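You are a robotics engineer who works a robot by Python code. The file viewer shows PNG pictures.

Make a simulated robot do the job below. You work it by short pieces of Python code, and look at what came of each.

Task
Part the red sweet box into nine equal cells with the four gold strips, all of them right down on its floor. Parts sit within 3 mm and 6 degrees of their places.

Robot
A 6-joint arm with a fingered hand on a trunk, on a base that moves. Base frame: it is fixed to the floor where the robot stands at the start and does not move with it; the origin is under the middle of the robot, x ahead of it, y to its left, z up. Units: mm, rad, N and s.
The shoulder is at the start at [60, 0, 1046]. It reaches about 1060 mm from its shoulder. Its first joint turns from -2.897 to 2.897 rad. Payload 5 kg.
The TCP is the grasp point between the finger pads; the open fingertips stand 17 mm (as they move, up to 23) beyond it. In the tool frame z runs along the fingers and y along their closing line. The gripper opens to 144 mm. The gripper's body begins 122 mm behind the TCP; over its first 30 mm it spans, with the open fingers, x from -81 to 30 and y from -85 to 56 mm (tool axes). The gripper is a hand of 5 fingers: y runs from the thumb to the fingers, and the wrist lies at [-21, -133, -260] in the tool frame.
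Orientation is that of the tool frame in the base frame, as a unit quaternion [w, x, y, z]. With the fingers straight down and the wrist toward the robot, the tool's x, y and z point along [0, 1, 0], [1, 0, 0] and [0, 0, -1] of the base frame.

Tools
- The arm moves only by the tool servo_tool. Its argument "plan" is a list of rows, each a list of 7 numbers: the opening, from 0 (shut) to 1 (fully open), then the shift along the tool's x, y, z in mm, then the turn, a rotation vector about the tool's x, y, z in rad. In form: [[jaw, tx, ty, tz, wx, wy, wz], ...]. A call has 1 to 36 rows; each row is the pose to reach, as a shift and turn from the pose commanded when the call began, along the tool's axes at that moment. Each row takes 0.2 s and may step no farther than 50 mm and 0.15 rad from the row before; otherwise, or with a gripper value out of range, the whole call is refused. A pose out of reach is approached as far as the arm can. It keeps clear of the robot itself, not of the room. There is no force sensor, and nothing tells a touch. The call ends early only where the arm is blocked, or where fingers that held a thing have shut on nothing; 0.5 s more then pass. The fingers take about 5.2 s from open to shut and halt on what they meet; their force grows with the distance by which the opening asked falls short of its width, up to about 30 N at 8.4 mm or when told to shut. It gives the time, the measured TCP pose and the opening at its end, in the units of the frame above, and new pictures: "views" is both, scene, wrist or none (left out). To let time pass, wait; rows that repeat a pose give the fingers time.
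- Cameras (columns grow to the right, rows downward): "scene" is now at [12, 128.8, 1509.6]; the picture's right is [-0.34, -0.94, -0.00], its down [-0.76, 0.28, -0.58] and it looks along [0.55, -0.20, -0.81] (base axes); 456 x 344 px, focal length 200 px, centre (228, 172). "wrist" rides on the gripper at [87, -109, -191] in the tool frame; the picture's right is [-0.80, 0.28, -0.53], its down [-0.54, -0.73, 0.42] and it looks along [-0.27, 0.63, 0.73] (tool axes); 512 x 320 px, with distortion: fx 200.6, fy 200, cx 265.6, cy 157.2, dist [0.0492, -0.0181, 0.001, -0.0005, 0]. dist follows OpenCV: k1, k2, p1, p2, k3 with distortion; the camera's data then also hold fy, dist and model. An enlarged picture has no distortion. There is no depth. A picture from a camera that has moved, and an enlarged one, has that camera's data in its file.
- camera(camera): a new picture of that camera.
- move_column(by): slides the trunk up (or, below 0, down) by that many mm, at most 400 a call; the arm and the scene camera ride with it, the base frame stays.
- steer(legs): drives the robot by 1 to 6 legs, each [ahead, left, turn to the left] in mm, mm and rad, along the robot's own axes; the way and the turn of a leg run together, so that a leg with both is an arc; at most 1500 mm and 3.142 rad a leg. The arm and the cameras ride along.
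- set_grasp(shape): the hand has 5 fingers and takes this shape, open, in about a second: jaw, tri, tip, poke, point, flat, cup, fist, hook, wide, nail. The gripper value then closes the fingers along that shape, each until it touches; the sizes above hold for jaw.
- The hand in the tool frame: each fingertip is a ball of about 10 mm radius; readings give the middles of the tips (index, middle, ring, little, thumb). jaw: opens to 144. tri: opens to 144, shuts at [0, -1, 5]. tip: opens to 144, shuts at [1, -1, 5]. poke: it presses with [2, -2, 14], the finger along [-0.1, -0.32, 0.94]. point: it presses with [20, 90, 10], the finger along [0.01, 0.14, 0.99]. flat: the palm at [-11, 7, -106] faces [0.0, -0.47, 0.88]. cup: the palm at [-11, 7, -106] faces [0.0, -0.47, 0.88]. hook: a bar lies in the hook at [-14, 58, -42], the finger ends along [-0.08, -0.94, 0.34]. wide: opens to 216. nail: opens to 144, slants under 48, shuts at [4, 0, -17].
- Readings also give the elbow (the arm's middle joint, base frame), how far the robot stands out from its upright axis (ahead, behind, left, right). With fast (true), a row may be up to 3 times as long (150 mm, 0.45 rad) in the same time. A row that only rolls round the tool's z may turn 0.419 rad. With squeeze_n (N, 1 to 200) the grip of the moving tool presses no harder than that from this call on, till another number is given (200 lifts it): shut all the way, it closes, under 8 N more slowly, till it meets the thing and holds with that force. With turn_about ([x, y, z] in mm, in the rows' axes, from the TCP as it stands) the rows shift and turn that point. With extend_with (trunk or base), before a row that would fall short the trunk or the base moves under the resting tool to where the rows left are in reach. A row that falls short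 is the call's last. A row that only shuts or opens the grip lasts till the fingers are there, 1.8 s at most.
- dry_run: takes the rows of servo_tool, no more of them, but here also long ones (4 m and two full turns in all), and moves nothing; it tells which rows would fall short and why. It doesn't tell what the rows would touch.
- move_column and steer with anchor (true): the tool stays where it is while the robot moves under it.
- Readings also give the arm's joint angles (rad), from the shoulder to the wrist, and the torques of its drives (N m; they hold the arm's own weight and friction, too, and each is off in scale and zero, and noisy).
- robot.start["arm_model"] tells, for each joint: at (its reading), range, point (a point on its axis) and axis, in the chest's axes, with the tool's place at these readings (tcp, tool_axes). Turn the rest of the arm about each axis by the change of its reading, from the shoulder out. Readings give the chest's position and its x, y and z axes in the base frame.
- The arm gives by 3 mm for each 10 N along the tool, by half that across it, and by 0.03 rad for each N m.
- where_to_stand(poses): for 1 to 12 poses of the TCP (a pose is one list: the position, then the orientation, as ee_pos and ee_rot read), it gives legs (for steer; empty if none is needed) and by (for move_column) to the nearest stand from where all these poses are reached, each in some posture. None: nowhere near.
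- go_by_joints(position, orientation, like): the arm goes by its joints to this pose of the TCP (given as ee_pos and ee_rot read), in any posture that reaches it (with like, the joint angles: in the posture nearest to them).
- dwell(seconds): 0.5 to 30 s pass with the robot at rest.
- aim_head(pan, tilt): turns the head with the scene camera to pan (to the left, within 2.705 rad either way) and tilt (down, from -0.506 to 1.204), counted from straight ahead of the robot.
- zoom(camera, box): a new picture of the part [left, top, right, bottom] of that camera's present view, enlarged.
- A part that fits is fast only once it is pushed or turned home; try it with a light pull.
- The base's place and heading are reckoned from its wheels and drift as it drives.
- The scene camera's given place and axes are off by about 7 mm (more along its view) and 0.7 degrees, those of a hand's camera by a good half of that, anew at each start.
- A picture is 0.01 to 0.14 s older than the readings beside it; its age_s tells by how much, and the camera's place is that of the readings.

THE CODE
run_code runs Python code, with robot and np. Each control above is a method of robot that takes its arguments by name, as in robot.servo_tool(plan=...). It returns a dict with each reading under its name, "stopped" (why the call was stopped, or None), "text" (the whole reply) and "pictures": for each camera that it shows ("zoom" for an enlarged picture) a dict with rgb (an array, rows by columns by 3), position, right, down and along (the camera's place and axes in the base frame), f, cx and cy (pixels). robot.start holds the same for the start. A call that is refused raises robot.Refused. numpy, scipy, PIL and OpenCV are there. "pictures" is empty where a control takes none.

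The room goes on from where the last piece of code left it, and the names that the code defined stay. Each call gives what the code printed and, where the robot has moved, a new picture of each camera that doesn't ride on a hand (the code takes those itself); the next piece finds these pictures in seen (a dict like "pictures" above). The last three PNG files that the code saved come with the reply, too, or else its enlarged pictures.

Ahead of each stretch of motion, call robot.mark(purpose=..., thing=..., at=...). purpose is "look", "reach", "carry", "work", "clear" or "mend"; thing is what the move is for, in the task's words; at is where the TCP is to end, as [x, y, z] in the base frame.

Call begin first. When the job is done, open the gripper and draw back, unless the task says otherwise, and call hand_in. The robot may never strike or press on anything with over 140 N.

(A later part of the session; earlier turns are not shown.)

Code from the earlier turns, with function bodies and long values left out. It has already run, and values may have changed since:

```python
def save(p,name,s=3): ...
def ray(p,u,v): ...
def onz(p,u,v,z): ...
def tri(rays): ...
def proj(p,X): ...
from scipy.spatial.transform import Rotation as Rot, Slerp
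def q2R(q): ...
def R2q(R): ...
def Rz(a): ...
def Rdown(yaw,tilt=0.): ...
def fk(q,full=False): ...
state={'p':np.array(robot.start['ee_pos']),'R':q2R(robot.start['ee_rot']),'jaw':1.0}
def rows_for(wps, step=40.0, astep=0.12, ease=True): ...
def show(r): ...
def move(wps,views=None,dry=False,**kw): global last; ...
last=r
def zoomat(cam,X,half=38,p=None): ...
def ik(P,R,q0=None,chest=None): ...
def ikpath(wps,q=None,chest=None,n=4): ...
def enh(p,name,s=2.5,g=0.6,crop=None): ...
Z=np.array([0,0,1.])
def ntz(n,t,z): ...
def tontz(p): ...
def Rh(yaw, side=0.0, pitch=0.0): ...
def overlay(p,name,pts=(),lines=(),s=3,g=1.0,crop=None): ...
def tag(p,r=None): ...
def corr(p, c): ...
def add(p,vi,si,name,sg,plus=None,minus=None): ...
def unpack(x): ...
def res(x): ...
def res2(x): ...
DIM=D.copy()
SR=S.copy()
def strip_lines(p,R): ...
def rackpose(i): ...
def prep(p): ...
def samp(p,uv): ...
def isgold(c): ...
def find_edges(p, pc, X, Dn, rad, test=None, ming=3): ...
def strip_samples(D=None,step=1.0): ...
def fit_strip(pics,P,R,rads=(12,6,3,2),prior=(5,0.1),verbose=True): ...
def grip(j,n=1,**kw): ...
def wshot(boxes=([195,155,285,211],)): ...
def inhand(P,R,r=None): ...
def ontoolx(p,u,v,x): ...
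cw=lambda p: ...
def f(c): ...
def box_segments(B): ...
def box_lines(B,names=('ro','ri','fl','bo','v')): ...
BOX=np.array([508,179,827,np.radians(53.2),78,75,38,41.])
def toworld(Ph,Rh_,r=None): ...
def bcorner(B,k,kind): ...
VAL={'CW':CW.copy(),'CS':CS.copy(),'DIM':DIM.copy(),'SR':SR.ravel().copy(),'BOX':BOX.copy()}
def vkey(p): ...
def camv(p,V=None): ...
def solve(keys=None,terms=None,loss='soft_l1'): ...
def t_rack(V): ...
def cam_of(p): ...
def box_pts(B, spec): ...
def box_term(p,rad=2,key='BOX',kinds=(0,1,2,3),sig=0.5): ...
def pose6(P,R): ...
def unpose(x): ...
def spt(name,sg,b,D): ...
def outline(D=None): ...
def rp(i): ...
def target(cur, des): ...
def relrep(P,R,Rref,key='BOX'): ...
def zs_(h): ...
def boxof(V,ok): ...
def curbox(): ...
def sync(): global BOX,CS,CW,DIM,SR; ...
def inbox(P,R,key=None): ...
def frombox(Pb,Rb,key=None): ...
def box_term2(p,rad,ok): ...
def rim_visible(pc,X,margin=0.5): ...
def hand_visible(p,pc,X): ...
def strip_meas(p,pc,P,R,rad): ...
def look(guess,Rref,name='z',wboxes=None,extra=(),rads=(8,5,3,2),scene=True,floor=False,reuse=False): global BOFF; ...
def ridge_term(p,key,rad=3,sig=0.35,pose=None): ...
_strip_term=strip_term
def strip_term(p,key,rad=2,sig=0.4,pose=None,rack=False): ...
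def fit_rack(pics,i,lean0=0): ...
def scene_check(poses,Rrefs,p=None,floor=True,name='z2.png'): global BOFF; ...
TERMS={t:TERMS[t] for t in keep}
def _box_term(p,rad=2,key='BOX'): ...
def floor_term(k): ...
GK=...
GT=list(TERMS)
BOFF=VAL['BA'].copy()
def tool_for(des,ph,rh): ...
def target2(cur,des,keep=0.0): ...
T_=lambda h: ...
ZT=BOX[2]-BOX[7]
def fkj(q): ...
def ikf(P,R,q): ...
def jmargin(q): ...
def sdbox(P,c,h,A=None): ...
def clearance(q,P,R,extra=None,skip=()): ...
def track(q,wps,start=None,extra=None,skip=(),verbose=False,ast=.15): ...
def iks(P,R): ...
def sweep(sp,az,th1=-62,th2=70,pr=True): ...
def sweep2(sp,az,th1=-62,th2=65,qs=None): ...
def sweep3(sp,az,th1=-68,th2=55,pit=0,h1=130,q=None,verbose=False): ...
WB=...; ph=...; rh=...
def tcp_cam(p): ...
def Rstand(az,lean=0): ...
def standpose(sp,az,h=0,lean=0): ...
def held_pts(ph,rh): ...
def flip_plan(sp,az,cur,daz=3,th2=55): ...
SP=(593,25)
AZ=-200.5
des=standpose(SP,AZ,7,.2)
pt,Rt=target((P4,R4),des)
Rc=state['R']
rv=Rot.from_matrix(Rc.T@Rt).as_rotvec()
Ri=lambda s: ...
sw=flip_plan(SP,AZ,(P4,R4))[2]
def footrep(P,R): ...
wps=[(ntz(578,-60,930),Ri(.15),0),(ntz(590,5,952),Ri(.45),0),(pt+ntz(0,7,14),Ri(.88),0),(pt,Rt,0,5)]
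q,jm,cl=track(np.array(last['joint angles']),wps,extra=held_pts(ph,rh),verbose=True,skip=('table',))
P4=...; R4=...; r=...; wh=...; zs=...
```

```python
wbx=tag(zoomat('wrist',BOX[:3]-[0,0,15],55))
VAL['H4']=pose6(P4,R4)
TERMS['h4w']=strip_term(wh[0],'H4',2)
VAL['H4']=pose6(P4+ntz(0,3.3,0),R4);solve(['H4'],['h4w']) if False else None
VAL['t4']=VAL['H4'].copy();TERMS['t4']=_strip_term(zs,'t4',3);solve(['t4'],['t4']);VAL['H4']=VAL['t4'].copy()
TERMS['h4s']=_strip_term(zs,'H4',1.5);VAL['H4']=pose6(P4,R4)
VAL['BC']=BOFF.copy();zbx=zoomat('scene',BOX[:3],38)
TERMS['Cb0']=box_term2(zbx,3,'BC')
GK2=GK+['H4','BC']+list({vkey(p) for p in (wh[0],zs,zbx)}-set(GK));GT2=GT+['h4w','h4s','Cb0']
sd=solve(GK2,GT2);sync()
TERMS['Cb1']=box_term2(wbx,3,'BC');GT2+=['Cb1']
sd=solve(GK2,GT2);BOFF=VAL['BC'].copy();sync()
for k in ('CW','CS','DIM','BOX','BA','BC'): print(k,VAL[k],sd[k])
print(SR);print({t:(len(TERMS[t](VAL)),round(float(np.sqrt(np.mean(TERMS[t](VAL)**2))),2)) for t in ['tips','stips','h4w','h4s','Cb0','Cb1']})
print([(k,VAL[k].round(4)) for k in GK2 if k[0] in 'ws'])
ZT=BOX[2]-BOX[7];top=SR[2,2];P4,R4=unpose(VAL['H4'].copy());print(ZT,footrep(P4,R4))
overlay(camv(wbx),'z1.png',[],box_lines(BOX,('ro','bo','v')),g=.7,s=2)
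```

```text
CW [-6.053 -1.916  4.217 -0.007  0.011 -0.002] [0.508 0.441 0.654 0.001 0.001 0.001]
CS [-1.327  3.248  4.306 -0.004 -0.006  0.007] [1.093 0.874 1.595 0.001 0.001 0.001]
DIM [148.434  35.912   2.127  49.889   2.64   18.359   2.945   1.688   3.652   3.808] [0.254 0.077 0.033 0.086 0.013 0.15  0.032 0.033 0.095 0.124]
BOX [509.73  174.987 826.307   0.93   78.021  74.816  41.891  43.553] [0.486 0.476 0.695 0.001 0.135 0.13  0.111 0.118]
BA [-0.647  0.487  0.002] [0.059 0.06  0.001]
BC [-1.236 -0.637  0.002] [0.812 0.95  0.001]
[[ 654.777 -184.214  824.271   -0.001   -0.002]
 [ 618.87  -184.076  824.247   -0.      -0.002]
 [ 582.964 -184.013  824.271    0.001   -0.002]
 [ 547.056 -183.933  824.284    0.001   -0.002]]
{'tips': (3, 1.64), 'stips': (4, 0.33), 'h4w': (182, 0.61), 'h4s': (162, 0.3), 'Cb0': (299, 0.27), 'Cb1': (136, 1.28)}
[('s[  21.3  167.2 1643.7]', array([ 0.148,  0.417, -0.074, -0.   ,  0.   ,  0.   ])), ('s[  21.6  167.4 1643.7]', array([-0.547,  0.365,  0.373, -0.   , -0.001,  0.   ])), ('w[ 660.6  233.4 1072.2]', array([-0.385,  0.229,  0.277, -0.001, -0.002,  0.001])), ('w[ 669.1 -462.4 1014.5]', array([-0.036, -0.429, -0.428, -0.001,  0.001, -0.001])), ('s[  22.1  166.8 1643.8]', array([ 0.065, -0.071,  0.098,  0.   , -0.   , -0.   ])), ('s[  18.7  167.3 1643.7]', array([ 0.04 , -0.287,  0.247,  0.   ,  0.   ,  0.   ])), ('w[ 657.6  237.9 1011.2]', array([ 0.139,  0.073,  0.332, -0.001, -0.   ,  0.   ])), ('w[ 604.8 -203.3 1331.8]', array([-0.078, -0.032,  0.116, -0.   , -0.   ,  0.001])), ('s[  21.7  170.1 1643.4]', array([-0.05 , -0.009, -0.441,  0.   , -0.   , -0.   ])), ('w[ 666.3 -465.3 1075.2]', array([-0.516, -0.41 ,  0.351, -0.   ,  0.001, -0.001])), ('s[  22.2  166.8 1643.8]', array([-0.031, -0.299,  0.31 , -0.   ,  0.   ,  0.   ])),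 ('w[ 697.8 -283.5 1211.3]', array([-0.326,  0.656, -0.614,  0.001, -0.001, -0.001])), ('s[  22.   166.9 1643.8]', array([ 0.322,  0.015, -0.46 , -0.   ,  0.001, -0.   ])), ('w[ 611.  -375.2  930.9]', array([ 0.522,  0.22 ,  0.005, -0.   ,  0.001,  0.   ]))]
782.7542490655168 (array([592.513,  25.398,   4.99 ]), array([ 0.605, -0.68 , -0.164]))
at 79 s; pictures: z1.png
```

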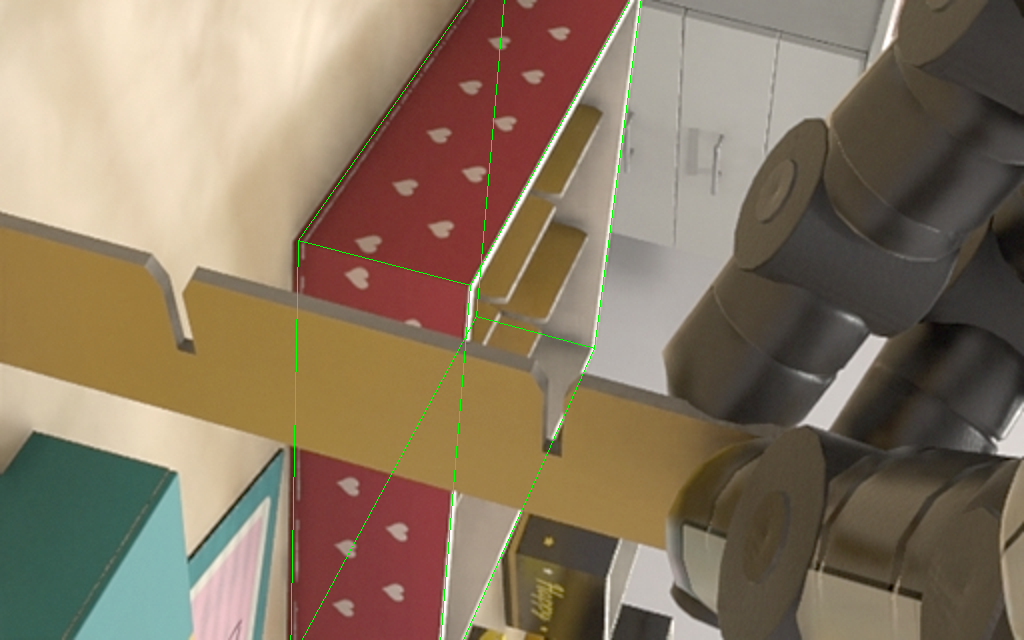

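```python
def stand_look(guess,boxes=None,rads=(10,6,3,2),floor=False,show_=True):
    w=tag(robot.camera(camera='wrist')['pictures']['wrist'])
    uv=proj(camv(w),np.vstack(strip_lines(*guess)));lo=np.maximum(uv.min(0)-8,0);hi=np.minimum(uv.max(0)+8,[512,320])
    wh=wshot([[float(lo[0]),float(lo[1]),float(hi[0]),float(hi[1])]]);zs=tag(zoomat('scene',ntz(*SP,850),38))
    P,R=fit_strip(wh,*guess,rads=rads);print('wrist',*footrep(P,R))
    VAL['tmp']=pose6(P,R);kz=vkey(zs)
    for rad in (4,2):
        TERMS['tw']=_strip_term(wh[0],'tmp',rad);TERMS['ts']=_strip_term(zs,'tmp',rad);solve(['tmp',kz],['tw','ts'])
    P,R=unpose(VAL['tmp'].copy());print('both',*footrep(P,R),len(TERMS['tw'](VAL)),len(TERMS['ts'](VAL)))
    del TERMS['tw'],TERMS['ts'],VAL['tmp']
    Pt,Rt=tcp_cam(w);print('tips in strip frame (a,b,h)',((Pt+np.array(last['fingertips']+[[0,0,0]])@Rt.T-P)@R).round(1).tolist())
    overlay(camv(wh[0]),'z1.png',[],strip_lines(P,R),g=.7,s=2);overlay(camv(zs),'z2.png',[],strip_lines(P,R),g=.7,s=2)
    stand_look.pics=(w,wh[0],zs)
    return P,R
des=standpose((592.5,25.4),AZ+.6,0.1,.2)
pt,Rt=target((P4,R4),des)
r=move([(pt+[0,0,1.5],Rt,0,1.8),(pt,Rt,0,.8)],squeeze_n=3)
P4,R4=stand_look(des)
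```

```text
{'stopped': None, 'clock': 80.5, 'ee_pos': [574.9, -144.7, 912.3], 'ee_rot': [0.399, -0.502, 0.699, 0.316], 'opening': 0.0, 'joint angles': [0.593, 1.22, 0.0, 0.976, -0.586, 2.716, 1.253], 'joint torques': [0.16, -37.19, -0.37, -10.07, 1.49, 2.12, 0.23], 'trunk travel left (down, up)': [-585.0, 5.0]}
err [ 0.842 -0.131 -1.839] [-0.098  0.32  -0.009]
n [181] med 0.07 shift [1.123 2.065 2.504] rot [-0.266 -2.248  0.543]
wrist [594.722  19.765  -1.677] [-0.87  -2.246  0.355]
both [594.721  19.768  -1.688] [-0.855 -2.301  0.382] 181 163
tips in strip frame (a,b,h) [[-46.6, -9.9, -4.5], [-66.4, -9.8, -15.0], [-90.5, -4.3, -20.3], [-118.8, -5.7, -15.6], [-53.2, 10.4, -7.7], [-55.6, 0.1, -3.6]]
at 81 s; pictures: scene, z1.png, z2.png
```

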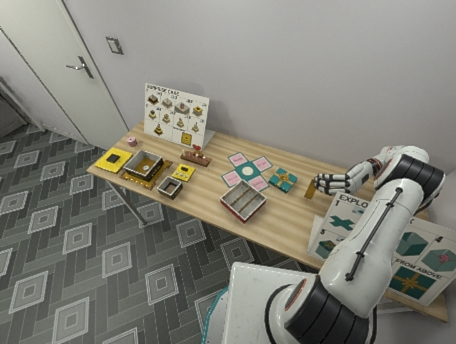

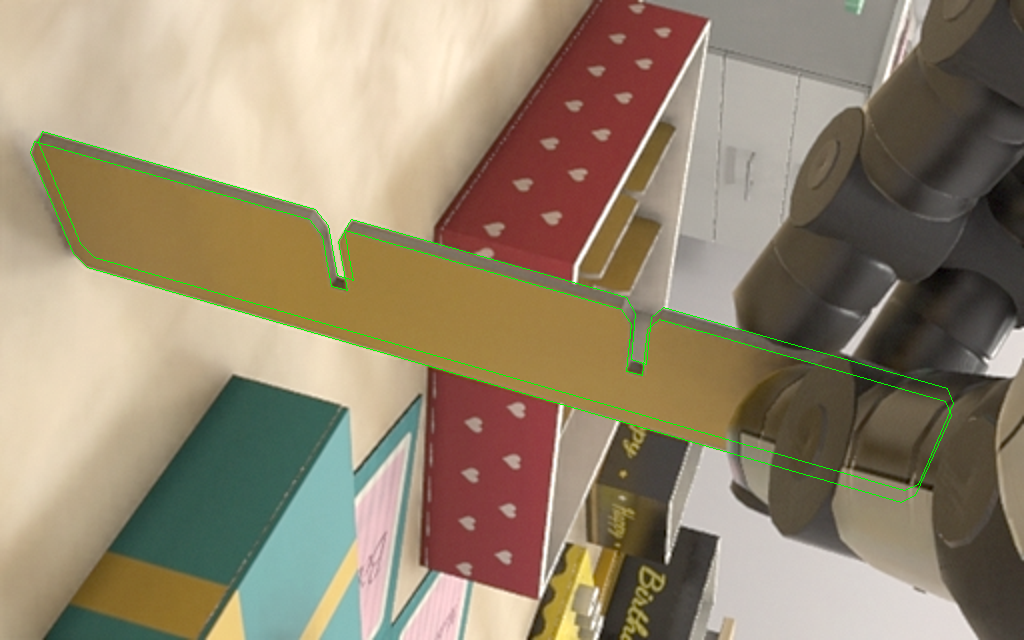

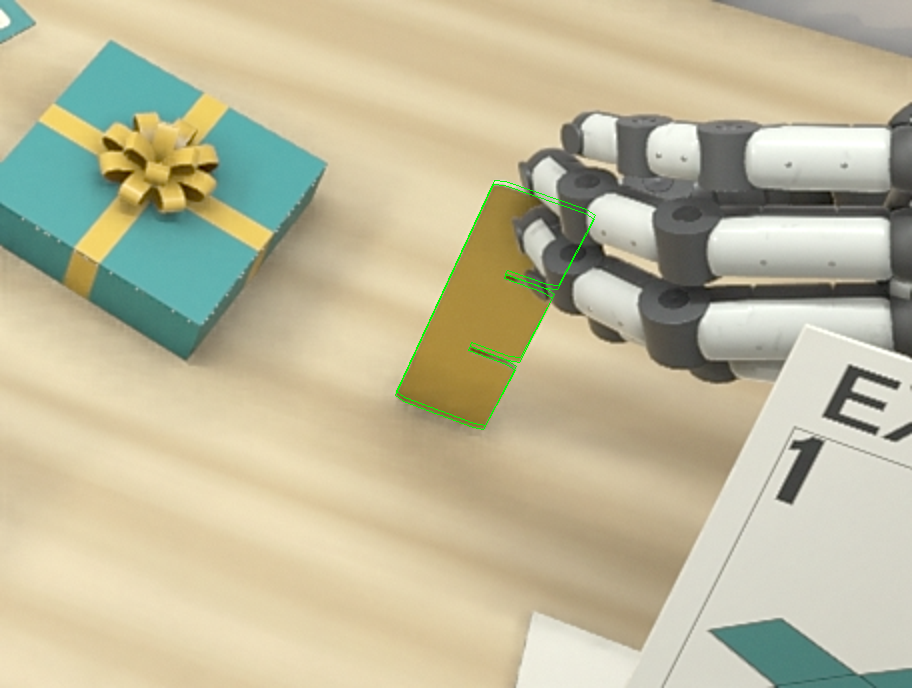

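```python
def refine_by_box(p):
    wbx=tag(zoomat('wrist',BOX[:3]-[0,0,15],55));VAL['Bt']=BOFF.copy()
    for rad in (4,2):
        TERMS['tb']=box_term2(wbx,rad,'Bt');solve([vkey(wbx)],['tb'])
    print('view',VAL[vkey(wbx)],len(TERMS['tb'](VAL)));del TERMS['tb'],VAL['Bt']
refine_by_box(None);P4,R4=stand_look((P4,R4))
f,_=footrep(P4,R4)
des=standpose(f[:2],AZ+.6,f[2]-0.3,.2)
pt,Rt=target((P4,R4),des)
r=move([(pt,Rt,0,2)])
refine_by_box(None);P4,R4=stand_look(des)
```

```text
view [ 0.948  0.893  1.665  0.001  0.002 -0.002] 169
n [180] med 0.08 shift [-1.556 -1.01  -1.72 ] rot [-0.08   0.124  0.033]
wrist [593.878  21.785  -0.176] [-0.936 -2.177  0.413]
both [593.862  21.825  -0.221] [-0.912 -2.267  0.46 ] 180 167
tips in strip frame (a,b,h) [[-45.1, -8.7, -2.7], [-64.9, -8.6, -13.2], [-88.9, -3.1, -18.5], [-117.3, -4.4, -13.8], [-51.7, 11.6, -5.9], [-54.0, 1.3, -1.8]]
{'stopped': None, 'clock': 81.5, 'ee_pos': [573.6, -150.4, 911.9], 'ee_rot': [0.412, -0.493, 0.692, 0.328], 'opening': 0.0, 'joint angles': [0.609, 1.258, 0.0, 0.929, -0.691, 2.85, 1.119], 'joint torques': [0.33, -37.49, -0.33, -10.08, 1.52, 2.07, 0.19], 'trunk travel left (down, up)': [-585.0, 5.0]}
err [-0.009 -0.465 -1.352] [-0.075  0.136  0.075]
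view [ 0.293  1.205  4.401  0.002 -0.001 -0.001] 183
n [173] med 0.13 shift [-0.758 -0.964  0.985] rot [-0.308 -0.819  0.511]
wrist [593.298  19.819  -0.008] [-0.909 -0.817  0.315]
both [593.389  19.643   0.166] [-1.009 -0.208 -0.008] 172 164
tips in strip frame (a,b,h) [[-45.7, -8.8, -3.0], [-65.6, -8.5, -13.4], [-89.6, -2.9, -18.6], [-118.0, -4.3, -13.7], [-52.3, 11.6, -6.1], [-54.6, 1.2, -2.0]]
at 82 s; pictures: scene, z1.png, z2.png
```

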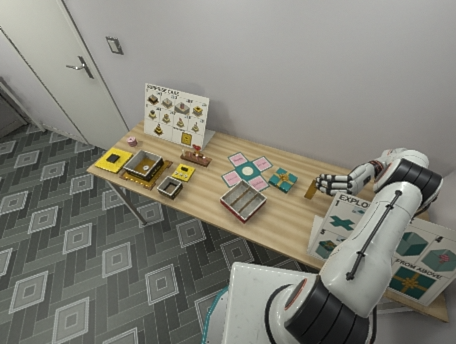

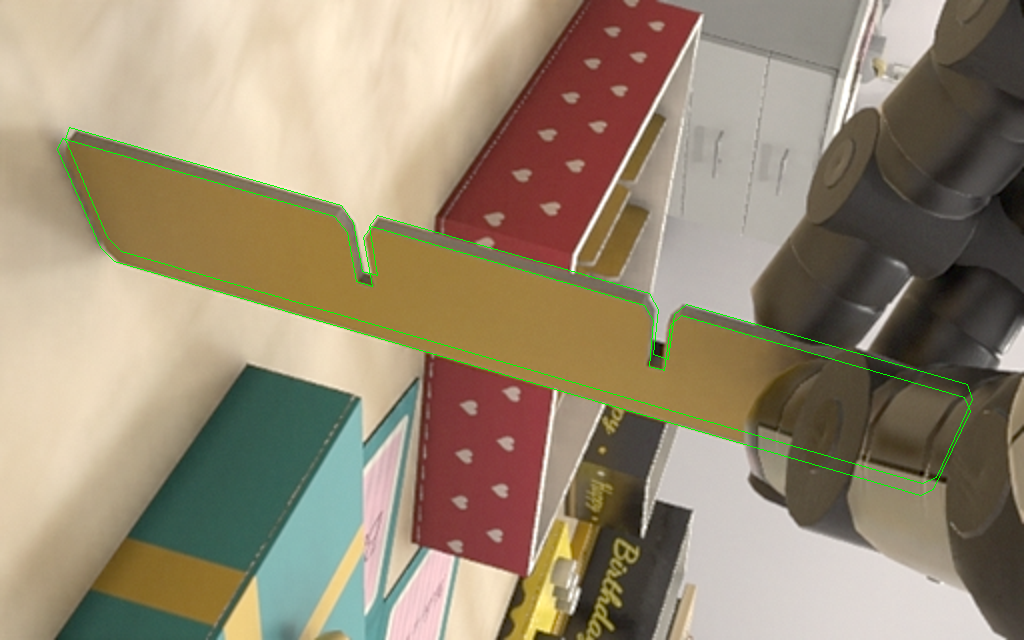

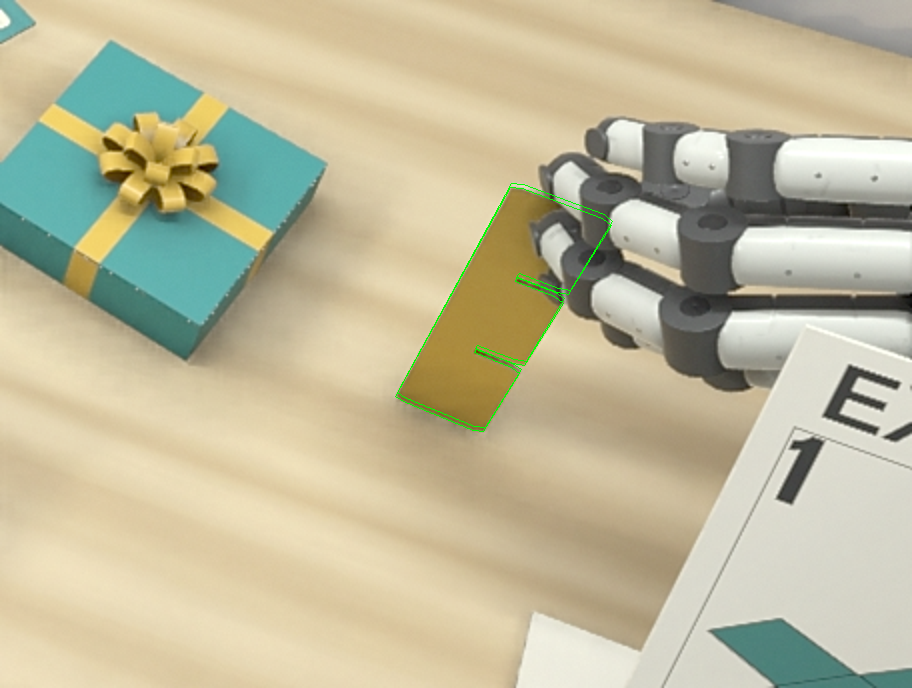

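```python
robot.mark(purpose='work', thing='third gold strip: grip it anew from its plain edge', at=list(ntz(593,30,ZT+80)))
r=grip(0.092);print(r['fingertips'])
P4,R4=stand_look((P4,R4))
```

```text
{'stopped': None, 'clock': 82.7, 'ee_pos': [573.9, -150.4, 912.2], 'ee_rot': [0.412, -0.493, 0.692, 0.328], 'opening': 11.9, 'joint angles': [0.609, 1.258, 0.0, 0.929, -0.689, 2.848, 1.121], 'joint torques': [0.03, -37.32, -0.35, -9.83, 1.32, 2.09, 0.21], 'trunk travel left (down, up)': [-585.0, 5.0]}
err [ 0.291 -0.465 -1.052] [-0.075  0.136  0.075]
[[8.0, 15.9, 6.1], [-14.4, 17.4, 6.2], [-39.1, 17.9, 0.1], [-60.9, 20.7, -17.4], [0.5, -17.2, 4.2]]
n [211] med 0.08 shift [ 2.339 -2.227  3.522] rot [-0.241  0.221  1.76 ]
wrist [593.115  16.415  -2.058] [-1.253  0.028  1.75 ]
both [593.14   16.352  -2.05 ] [-1.25  -0.048  1.792] 212 156
tips in strip frame (a,b,h) [[-48.4, -11.2, -7.1], [-68.5, -11.4, -17.2], [-93.3, -10.0, -22.7], [-120.7, -10.4, -16.6], [-53.3, 22.4, -9.8], [-57.0, 5.5, -5.7]]
at 83 s; pictures: scene, z1.png, z2.png
```

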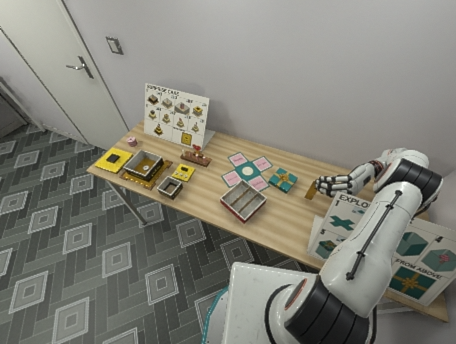

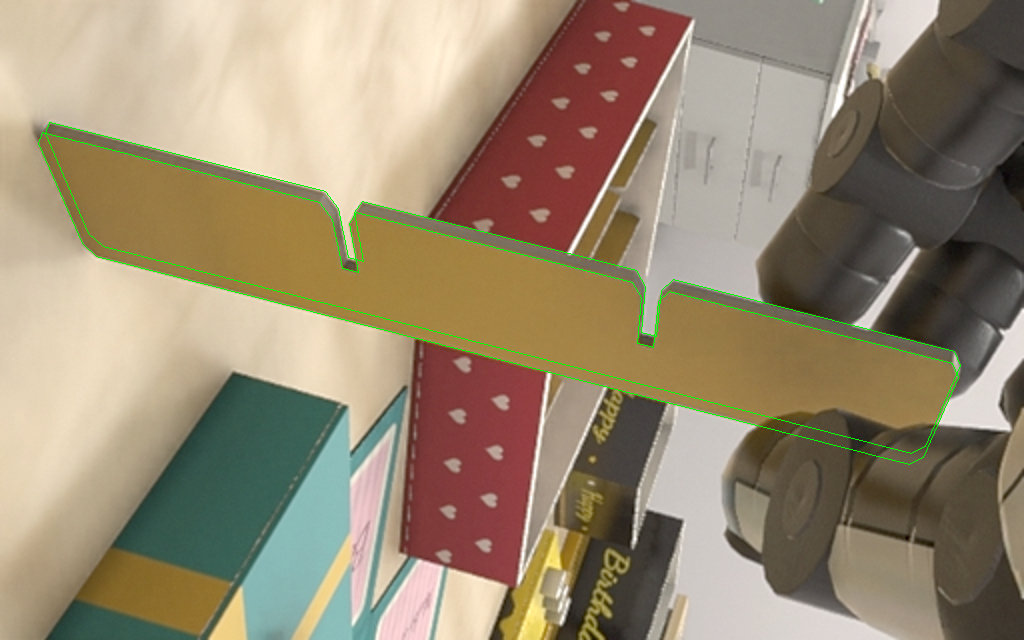

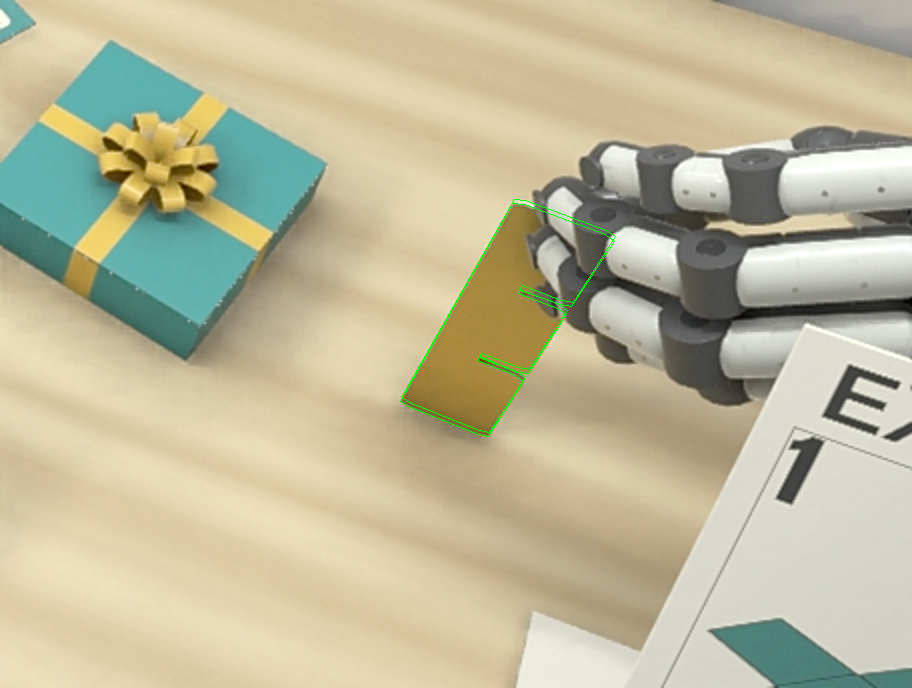

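```python
def sweep_wps(P,R,ths,jaw=0.092,th2=55,hend=74.9,dend=10.3):
    f,a=footrep(P,R);az=AZ-a[0];F=ntz(f[0],f[1],ZT+f[2]);Ru=Rstand(az);out=[]
    for th in ths:
        b=np.interp(th,[-60,-40,0,th2],[1.5,2,2,2.6]);h=np.interp(th,[-62,-30,0,th2],[-6,-11,-15,-36+dend]);H=np.interp(th,[-62,-30,45,th2],[131,127,hend+3,hend])
        pit=np.interp(th,[-60,0,35,th2],[0,0,-1.5,-1.0])
        out.append((F+Ru[:,1]*b+Ru[:,2]*(h+18)+Z*H,Rh(az+np.interp(th,[-60,0,th2],[2,1,1.5]),th,pit),jaw))
    return out
Pt,Rt=tcp_cam(stand_look.pics[0]);off=state['p']-Pt;print('cmd-actual',off)
sw=[(p+off*0.7,R_,j) for p,R_,j in sweep_wps(P4,R4,[-45,-30,-15,0,15,30,45,55])]
q,jm,cl=track(np.array(last['joint angles']),sw,verbose=True)
r=move(sw,dry=True,astep=.07)
if 'every row' in r['text']:
    r=move(sw[:4],astep=.07)
    P4,R4=stand_look((P4,R4))
```

```text
cmd-actual [-0.757  0.329  1.247]
[594.   7. 910.] [ 0.53  1.06  0.    1.12 -0.41  2.32  1.7 ] jm 0.25 dq 0.25 (53, 'board')
[594.   9. 909.] [ 0.45  0.97  0.    1.2  -0.41  2.13  2.01] jm 0.65 dq 0.16 (47, 'board')
[594.  11. 899.] [ 0.35  0.94  0.    1.23 -0.48  2.01  2.3 ] jm 0.7 dq 0.15 (49, 'board')
[594.  13. 889.] [ 0.25  0.95  0.    1.23 -0.6   1.97  2.56] jm 0.45 dq 0.13 (59, 'board')
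[595.  16. 879.] [ 0.14  1.02  0.    1.15 -0.78  2.03  2.75] jm 0.26 dq 0.1 (71, 'wall')
[595.  19. 869.] [ 0.05  1.15  0.    1.03 -1.    2.19  2.86] jm 0.14 dq 0.12 (51, 'lid')
[595.  22. 859.] [-0.02  1.31  0.    0.86 -1.28  2.42  2.87] jm 0.12 dq 0.16 (36, 'lid')
[596.  24. 856.] [-0.06  1.45  0.    0.7  -1.58  2.69  2.75] jm 0.17 dq 0.17 (25, 'lid')
32 every row is in reach
fingertips at the last pose, as now bent (base frame): [[563.0, -135.0, 859.0], [566.0, -122.0, 840.0], [570.0, -104.0, 824.0], [576.0, -78.0, 816.0], [597.0, -139.0, 853.0]]
{'stopped': None, 'clock': 86.5, 'ee_pos': [578.3, -140.2, 889.5], 'ee_rot': [-0.002, -0.587, 0.81, 0.001], 'opening': 12.0, 'joint angles': [0.243, 0.946, 0.0, 1.227, -0.604, 1.97, 2.557], 'joint torques': [0.68, -34.88, -0.36, -10.53, 0.16, 1.61, 0.02], 'trunk travel left (down, up)': [-585.0, 5.0]}
err [0.935 1.475 0.563] [-0.041  0.253  0.111]
n [52] med 0.16 shift [ 3.729 -4.346 -4.991] rot [0.032 0.627 1.74 ]
wrist [591.593  22.278  -5.614] [-1.228  0.599  3.525]
both [590.054  23.41  -10.004] [-1.792 -0.919  4.504] 49 107
tips in strip frame (a,b,h) [[-36.0, -2.2, -0.2], [-35.7, -3.0, -22.6], [-42.2, -3.2, -47.2], [-60.2, -4.8, -68.8], [-34.8, 31.8, -8.1], [-40.3, 15.0, -8.3]]
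at 87 s; pictures: scene, z1.png, z2.png
```

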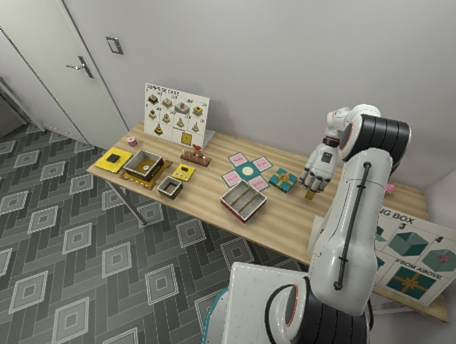

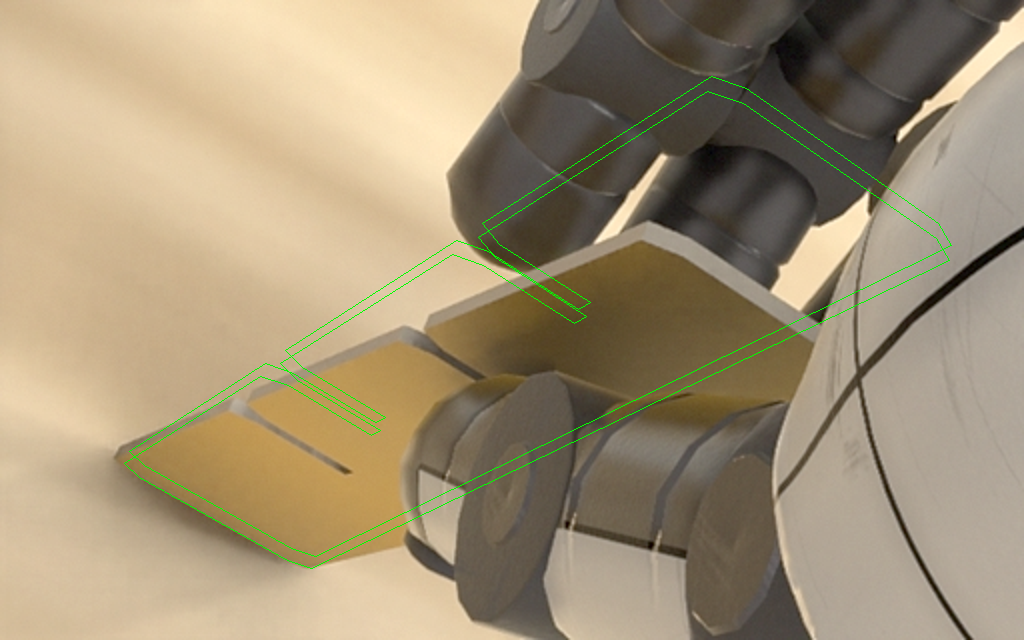

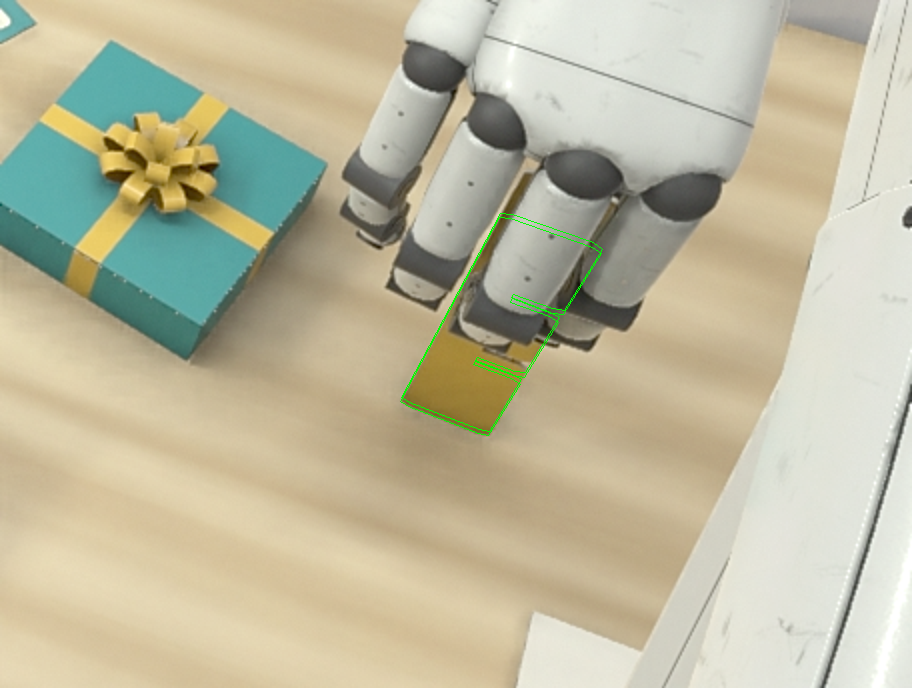

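```python
def best_lean(F,az,pic,leans=np.arange(-5,6.1,.5)):
    best=None
    for l in leans:
        g=standpose(F[:2],az,F[2],l);n=len(strip_meas(pic,camv(pic),*g,4)[0])
        if best is None or n>best[0]: best=(n,l,g)
    print('lean',best[:2]);return best[2]
g4=best_lean([593.1,17.5,-1],AZ+1.25,stand_look.pics[1])
P4,R4=stand_look(g4)
```

```text
lean (142, np.float64(5.0))
n [164] med 0.06 shift [ 0.076 -0.745 -1.641] rot [0.052 0.001 0.426]
wrist [593.038  19.152  -1.058] [-1.197 -0.051 -4.574]
both [593.15   19.044  -0.723] [-1.203 -0.03  -4.61 ] 164 72
tips in strip frame (a,b,h) [[-25.0, -22.2, -6.2], [-24.3, -23.0, -28.6], [-30.2, -24.5, -53.3], [-47.3, -29.1, -75.1], [-29.1, 11.6, -14.4], [-31.9, -5.9, -14.5]]
at 87 s; pictures: z1.png, z2.png
```

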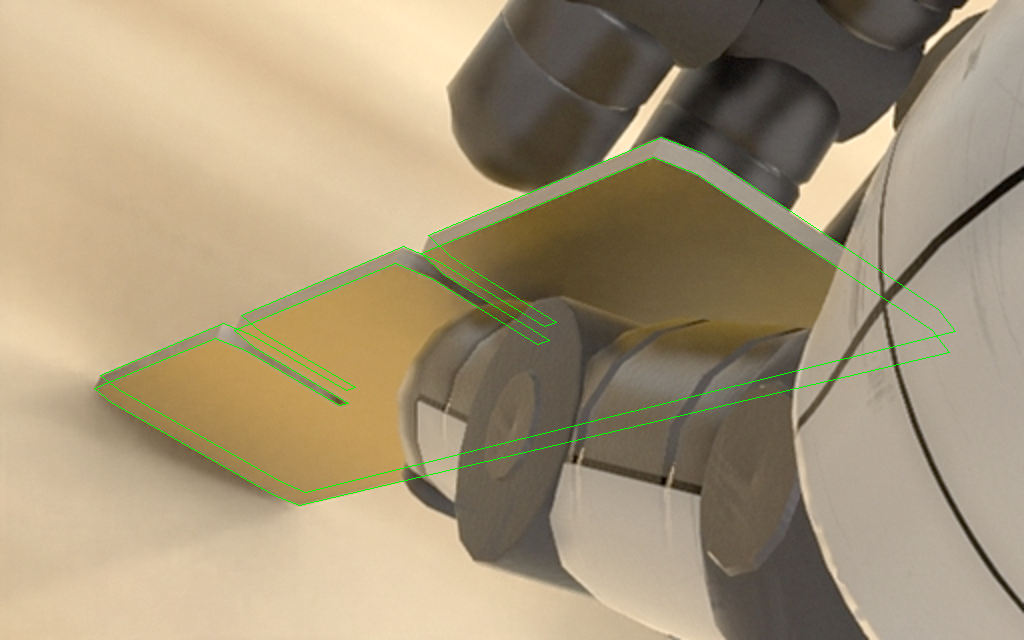

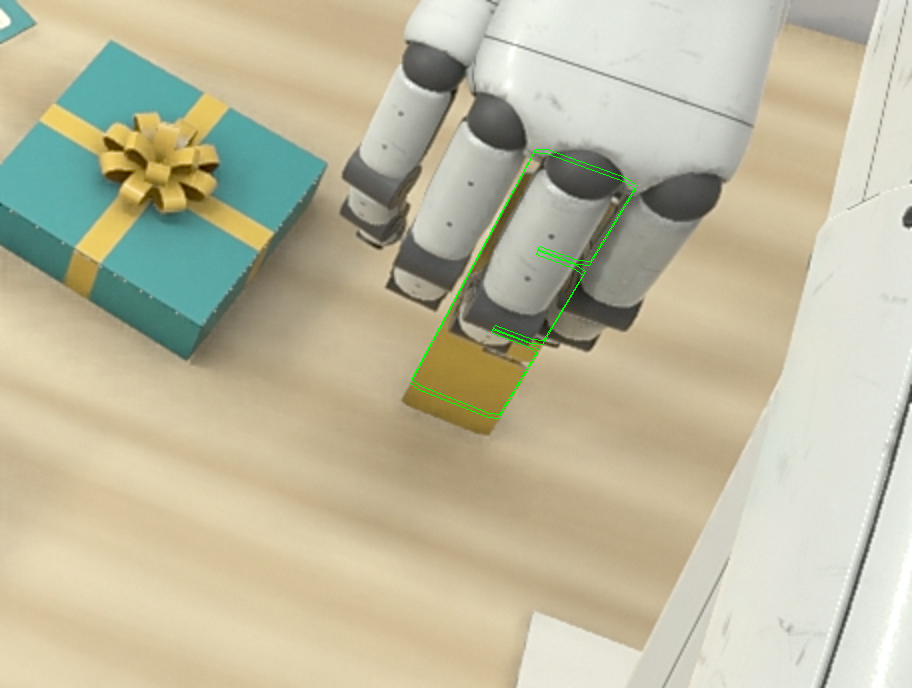

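```python
def sweep_wps(P,R,ths,bs,jaw=0.092,th2=55,hend=74.9,dend=10.3):
    f,a=footrep(P,R);az=AZ-a[0];F=ntz(f[0],f[1],ZT-1);Ru=Rstand(az);out=[]
    for th,b in zip(ths,bs):
        h=np.interp(th,[-62,-30,0,th2],[-6,-11,-15,-36+dend]);H=np.interp(th,[-62,-30,45,th2],[130,126,hend+3,hend])
        pit=np.interp(th,[-60,0,35,th2],[0,0,-1.5,-1.0])
        out.append((F+Ru[:,1]*b+Ru[:,2]*(h+18)+Z*H,Rh(az+np.interp(th,[-60,0,th2],[2,1,1.5]),th,pit),jaw))
    return out
VAL[vkey(stand_look.pics[2])]*=0
Pt,Rt=tcp_cam(stand_look.pics[0]);off=state['p']-Pt;print('cmd-actual',off)
sw=[(p+off*0.7,R_,j) for p,R_,j in sweep_wps(P4,R4,[8,15,30,45,55],[-0.5,-2,-2.6,-3,-3])]
r=move(sw,astep=.07)
w=tag(robot.camera(camera='wrist')['pictures']['wrist']);z=tag(zoomat('wrist',ntz(*SP,860),90,w))
P4,R4=stand_look(best_lean([593.1,19.1,-1],AZ+1.2,z))
```

```text
cmd-actual [-1.689 -1.737  0.67 ]
{'stopped': None, 'clock': 90.5, 'ee_pos': [575.5, -126.9, 857.0], 'ee_rot': [-0.378, -0.527, 0.714, -0.264], 'opening': 12.0, 'joint angles': [-0.063, 1.417, 0.0, 0.766, -1.522, 2.628, 2.812], 'joint torques': [0.28, -38.43, -0.27, -9.59, -0.96, 0.12, -0.1], 'trunk travel left (down, up)': [-585.0, 5.0]}
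err [-0.736  1.874 -0.123] [0.165 0.186 0.019]
lean (8, np.float64(-5.0))
n [136] med 0.08 shift [ 1.917 -3.392 -1.467] rot [-0.612  0.079  1.666]
wrist [591.961  20.769  -2.981] [-1.814  0.122  6.665]
both [591.958  20.758  -2.987] [-1.812  0.119  6.666] 136 10
tips in strip frame (a,b,h) [[-7.2, -10.6, -15.2], [11.2, -13.9, -27.5], [27.6, -17.0, -46.7], [34.9, -21.3, -73.5], [2.7, 22.3, -21.2], [-1.6, 5.5, -24.6]]
at 91 s; pictures: scene, z1.png, z2.png
```

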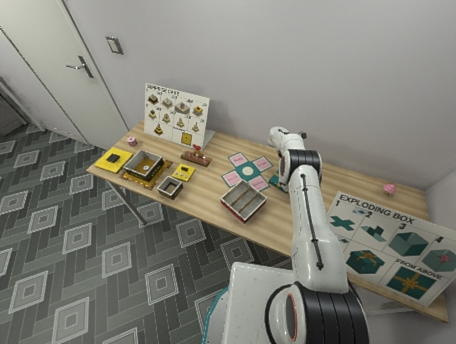

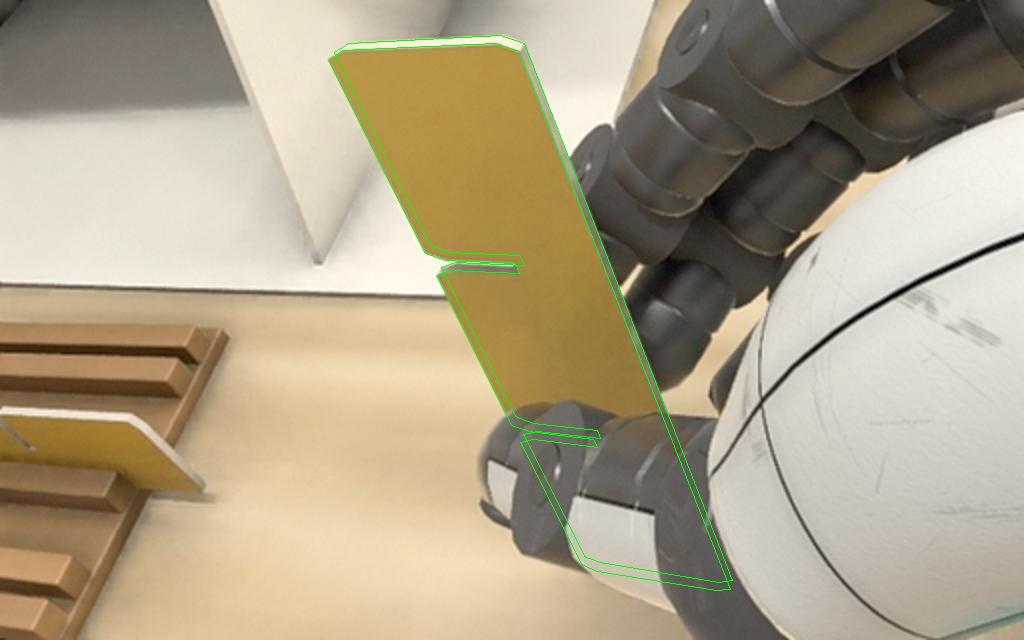

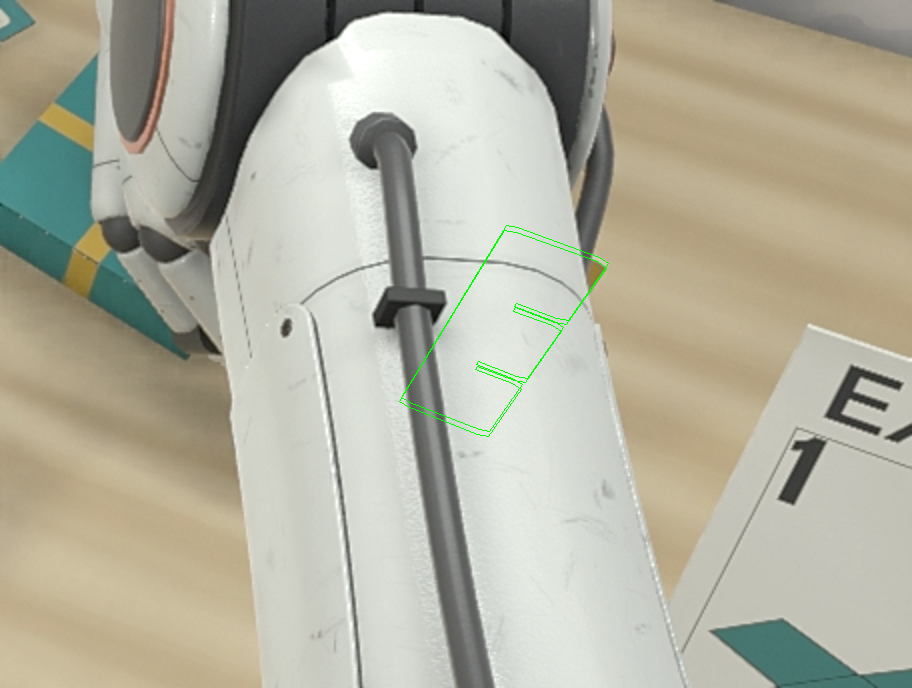

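```python
Ru=Rstand(AZ+1.5);p0=state['p'].copy();Rc=state['R'].copy();g=p0+Ru[:,1]*2.2-Ru[:,2]*1.3-Z*0.6
r=move([((p0+g)/2,Rc,0.092),(g,Rc,0.0),(g,Rc,0.0)],squeeze_n=8);print(r['fingertips'])
P4,R4=stand_look(standpose((592.5,20.5),AZ+1.8,-2.5,0),rads=(14,10,6,3,2))
Pt,Rt=tcp_cam(stand_look.pics[0]);ph,rh=Rt.T@(P4-Pt),Rt.T@R4
RU=np.diag([1.,-1,-1])
des=frombox([-0.4,25.1,22],RU);pt,Rt=tool_for(des,ph,rh);print(pt,np.degrees(Rot.from_matrix(Rh(-216.7,-35).T@Rt).as_rotvec()))
rv=Rot.from_matrix(Rc.T@Rt).as_rotvec();Ri=lambda s:Rc@Rot.from_rotvec(rv*s).as_matrix()
wps=[(g+[0,0,12],Rc,0,6),(g+ntz(-5,15,45),Ri(.18),0,20),(ntz(540,160,915),Ri(.62),0),(pt+ntz(10,-25,15),Ri(.96),0,35),(pt,Rt,0,15)]
q,jm,cl=track(np.array(last['joint angles']),wps+[(pt-[0,0,52],Rt,0)],extra=held_pts(ph,rh),verbose=True)
r=move(wps+[(pt-[0,0,52],Rt,0)],dry=True)
```

```text
{'stopped': None, 'clock': 91.6, 'ee_pos': [578.6, -127.4, 855.0], 'ee_rot': [-0.378, -0.527, 0.714, -0.264], 'opening': 0.4, 'joint angles': [-0.065, 1.435, 0.0, 0.737, -1.55, 2.658, 2.782], 'joint torques': [0.38, -37.77, -0.26, -10.04, -1.0, 0.03, -0.08], 'trunk travel left (down, up)': [-585.0, 5.0]}
err [-0.14   0.862 -1.523] [0.165 0.186 0.019]
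[[8.5, 10.3, 5.8], [-15.2, 9.2, 5.6], [-38.3, 4.8, -0.7], [-61.1, 8.6, -16.9], [-0.4, -10.4, 4.0]]
n [131] med 0.09 shift [ 0.022 -0.635 -0.597] rot [-2.658  0.547  1.938]
wrist [593.604  21.776  -2.319] [-4.458  0.578  1.929]
both [593.635  21.792  -2.31 ] [-4.441  0.58   1.937] 131 21
tips in strip frame (a,b,h) [[-4.5, -9.4, -16.4], [15.0, -9.0, -30.0], [30.6, -4.9, -48.2], [40.0, -8.4, -74.6], [3.0, 11.1, -22.3], [-0.2, 0.9, -25.7]]
[488.726 188.282 873.99 ] [-3.229  0.357 -1.627]
[592.  27. 869.] [-0.06  1.41  0.    0.76 -1.56  2.67  2.77] jm 0.19 dq 0.03 (11, 'table')
[587.  42. 902.] [-0.01  1.15  0.    1.01 -1.13  2.33  2.94] jm 0.07 dq 0.25 (25, 'table')
[540. 160. 915.] [ 0.05  0.78  0.    1.46 -0.3   1.78  2.92] jm 0.0 dq 0.19 (27, 'lid')
[433. 284. 889.] [0.02 0.6  0.   1.98 0.44 1.37 2.54] jm 0.11 dq 0.15 (27, 'box')
[423. 309. 874.] [-0.    0.64  0.    2.01  0.56  1.32  2.46] jm 0.54 dq 0.12 (22, 'box')
[423. 309. 822.] [-0.    0.76  0.    1.97  0.62  1.26  2.4 ] jm 0.57 dq 0.06 (-24, 'box')
21 every row is in reach
fingertips at the last pose, as now bent (base frame): [[478.0, 192.0, 812.0], [489.0, 208.0, 825.0], [502.0, 218.0, 844.0], [504.0, 227.0, 870.0], [498.0, 186.0, 818.0]]
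at 92 s; pictures: scene, z1.png, z2.png
```

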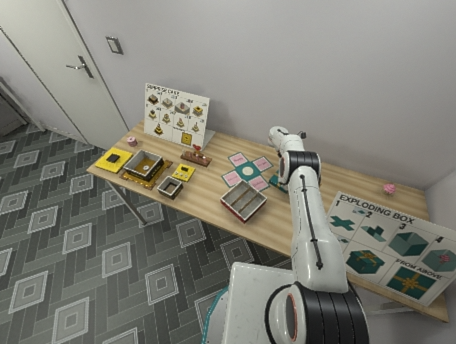

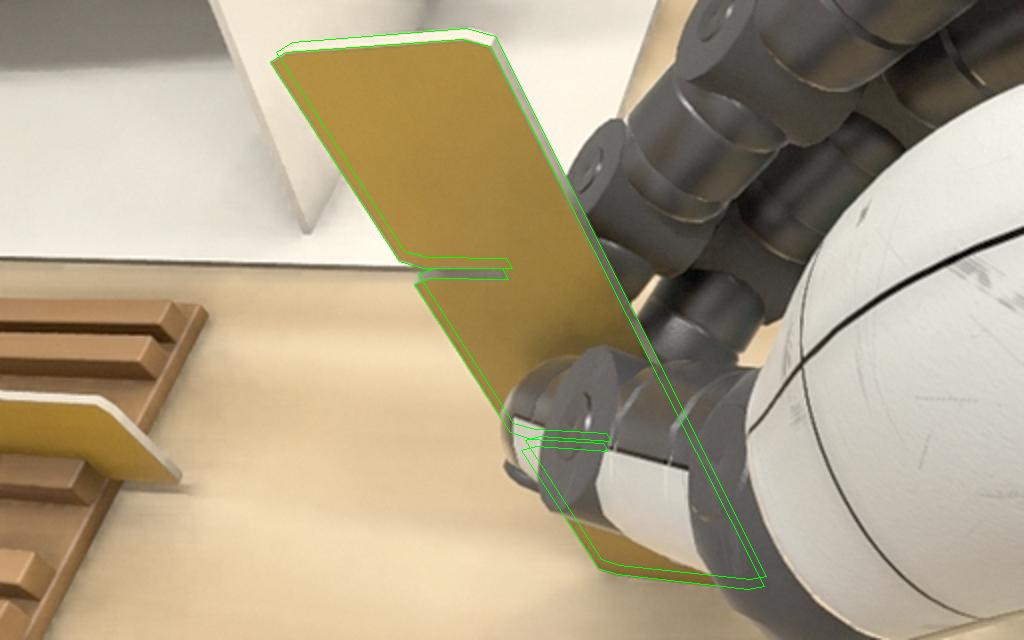

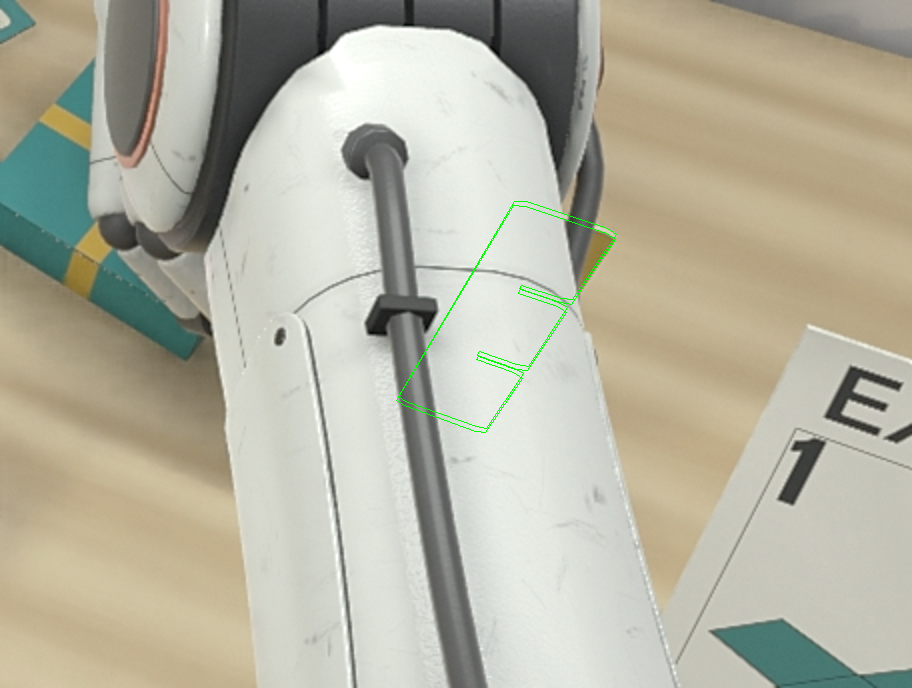

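```python
des=frombox([-0.4,25.1,14],RU);pt,Rt=tool_for(des,ph,rh)
wps=[(g+[0,0,12],Rc,0,6),(g+ntz(-5,15,48),Rh(-195,38,-2),0,20),(ntz(540,160,918),Rh(-200,-5,-3),0),(pt+ntz(10,-25,20),Rz(.05)@Rt,0,35),(pt,Rt,0,12)]
q,jm,cl=track(np.array(last['joint angles']),wps,extra=held_pts(ph,rh),verbose=True)
WBU=[[200,130,310,199]]
if jm>.04 and cl[0]>=10:
    robot.mark(purpose='carry', thing='third gold strip', at=list(pt-[0,0,42]))
    r=move(wps,squeeze_n=6,views='wrist');print(r['fingertips']);save(r['pictures']['wrist'],'w.png',2)
    w=tag(r['pictures']['wrist']);uv=proj(camv(w),np.vstack(strip_lines(*des)));print(uv.min(0),uv.max(0))
    lo=uv.min(0)-6;hi=uv.max(0)+6;WBU=[[float(lo[0]),float(lo[1]),float(hi[0]),float(hi[1])]]
    P4,R4=look(des,RU,wboxes=WBU,rads=(14,10,6,3,2))
```

```text
[592.  27. 869.] [-0.06  1.41  0.    0.76 -1.56  2.67  2.77] jm 0.19 dq 0.03 (11, 'table')
[587.  42. 905.] [-0.03  1.13  0.    1.03 -1.17  2.34  2.84] jm 0.15 dq 0.23 (27, 'table')
[540. 160. 918.] [ 0.06  0.83  0.    1.38 -0.38  1.95  2.69] jm 0.15 dq 0.15 (31, 'lid')
[433. 284. 886.] [0.05 0.63 0.   1.97 0.44 1.41 2.43] jm 0.31 dq 0.17 (32, 'box')
[423. 309. 866.] [-0.    0.65  0.    2.    0.57  1.31  2.45] jm 0.55 dq 0.13 (14, 'box')
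{'stopped': None, 'clock': 96.1, 'ee_pos': [488.7, 190.2, 865.7], 'ee_rot': [0.254, -0.447, 0.843, 0.156], 'opening': 1.9, 'joint angles': [-0.005, 0.653, 0.0, 2.004, 0.569, 1.316, 2.452], 'joint torques': [0.34, -26.86, -0.34, -6.91, 1.23, 2.43, 0.14], 'trunk travel left (down, up)': [-585.0, 5.0]}
err [-0.026  1.918 -0.29 ] [0.148 0.309 0.033]
[[8.6, 8.9, 4.8], [-15.3, 9.6, 5.4], [-38.3, 4.8, -0.7], [-60.3, 8.5, -17.0], [1.4, -10.5, 3.6]]
[218.183 151.012] [292.358 234.519]
box off [-0.102 -0.614  0.003] view [('s', array([ 0.4, -0.3,  0.1]), array([ 0.02,  0.03, -0.01])), ('w', array([-0.8, -0.2,  0.5]), array([-0.  ,  0.08, -0.07]))] [(35, 0.7), (181, 0.51), (206, 0.81)]
n [112] med 0.11 shift [-0.354  0.309  0.263] rot [-2.229  0.004  0.631]
wrist only [-1.439 25.689 13.737] [-2.229  0.004  0.651]
all [-1.568 25.574 13.843] [-2.159 -0.008  0.651] sd [0.03 0.06 0.04] [0.07 0.06 0.1 ] [(112, 0.47), (76, 2.09), (92, 1.63)]
in hand [16.013 -1.484 19.946] [   3.089 -145.207   -6.834]
at 96 s; pictures: scene, z1.png, z2.png, z3.png
```

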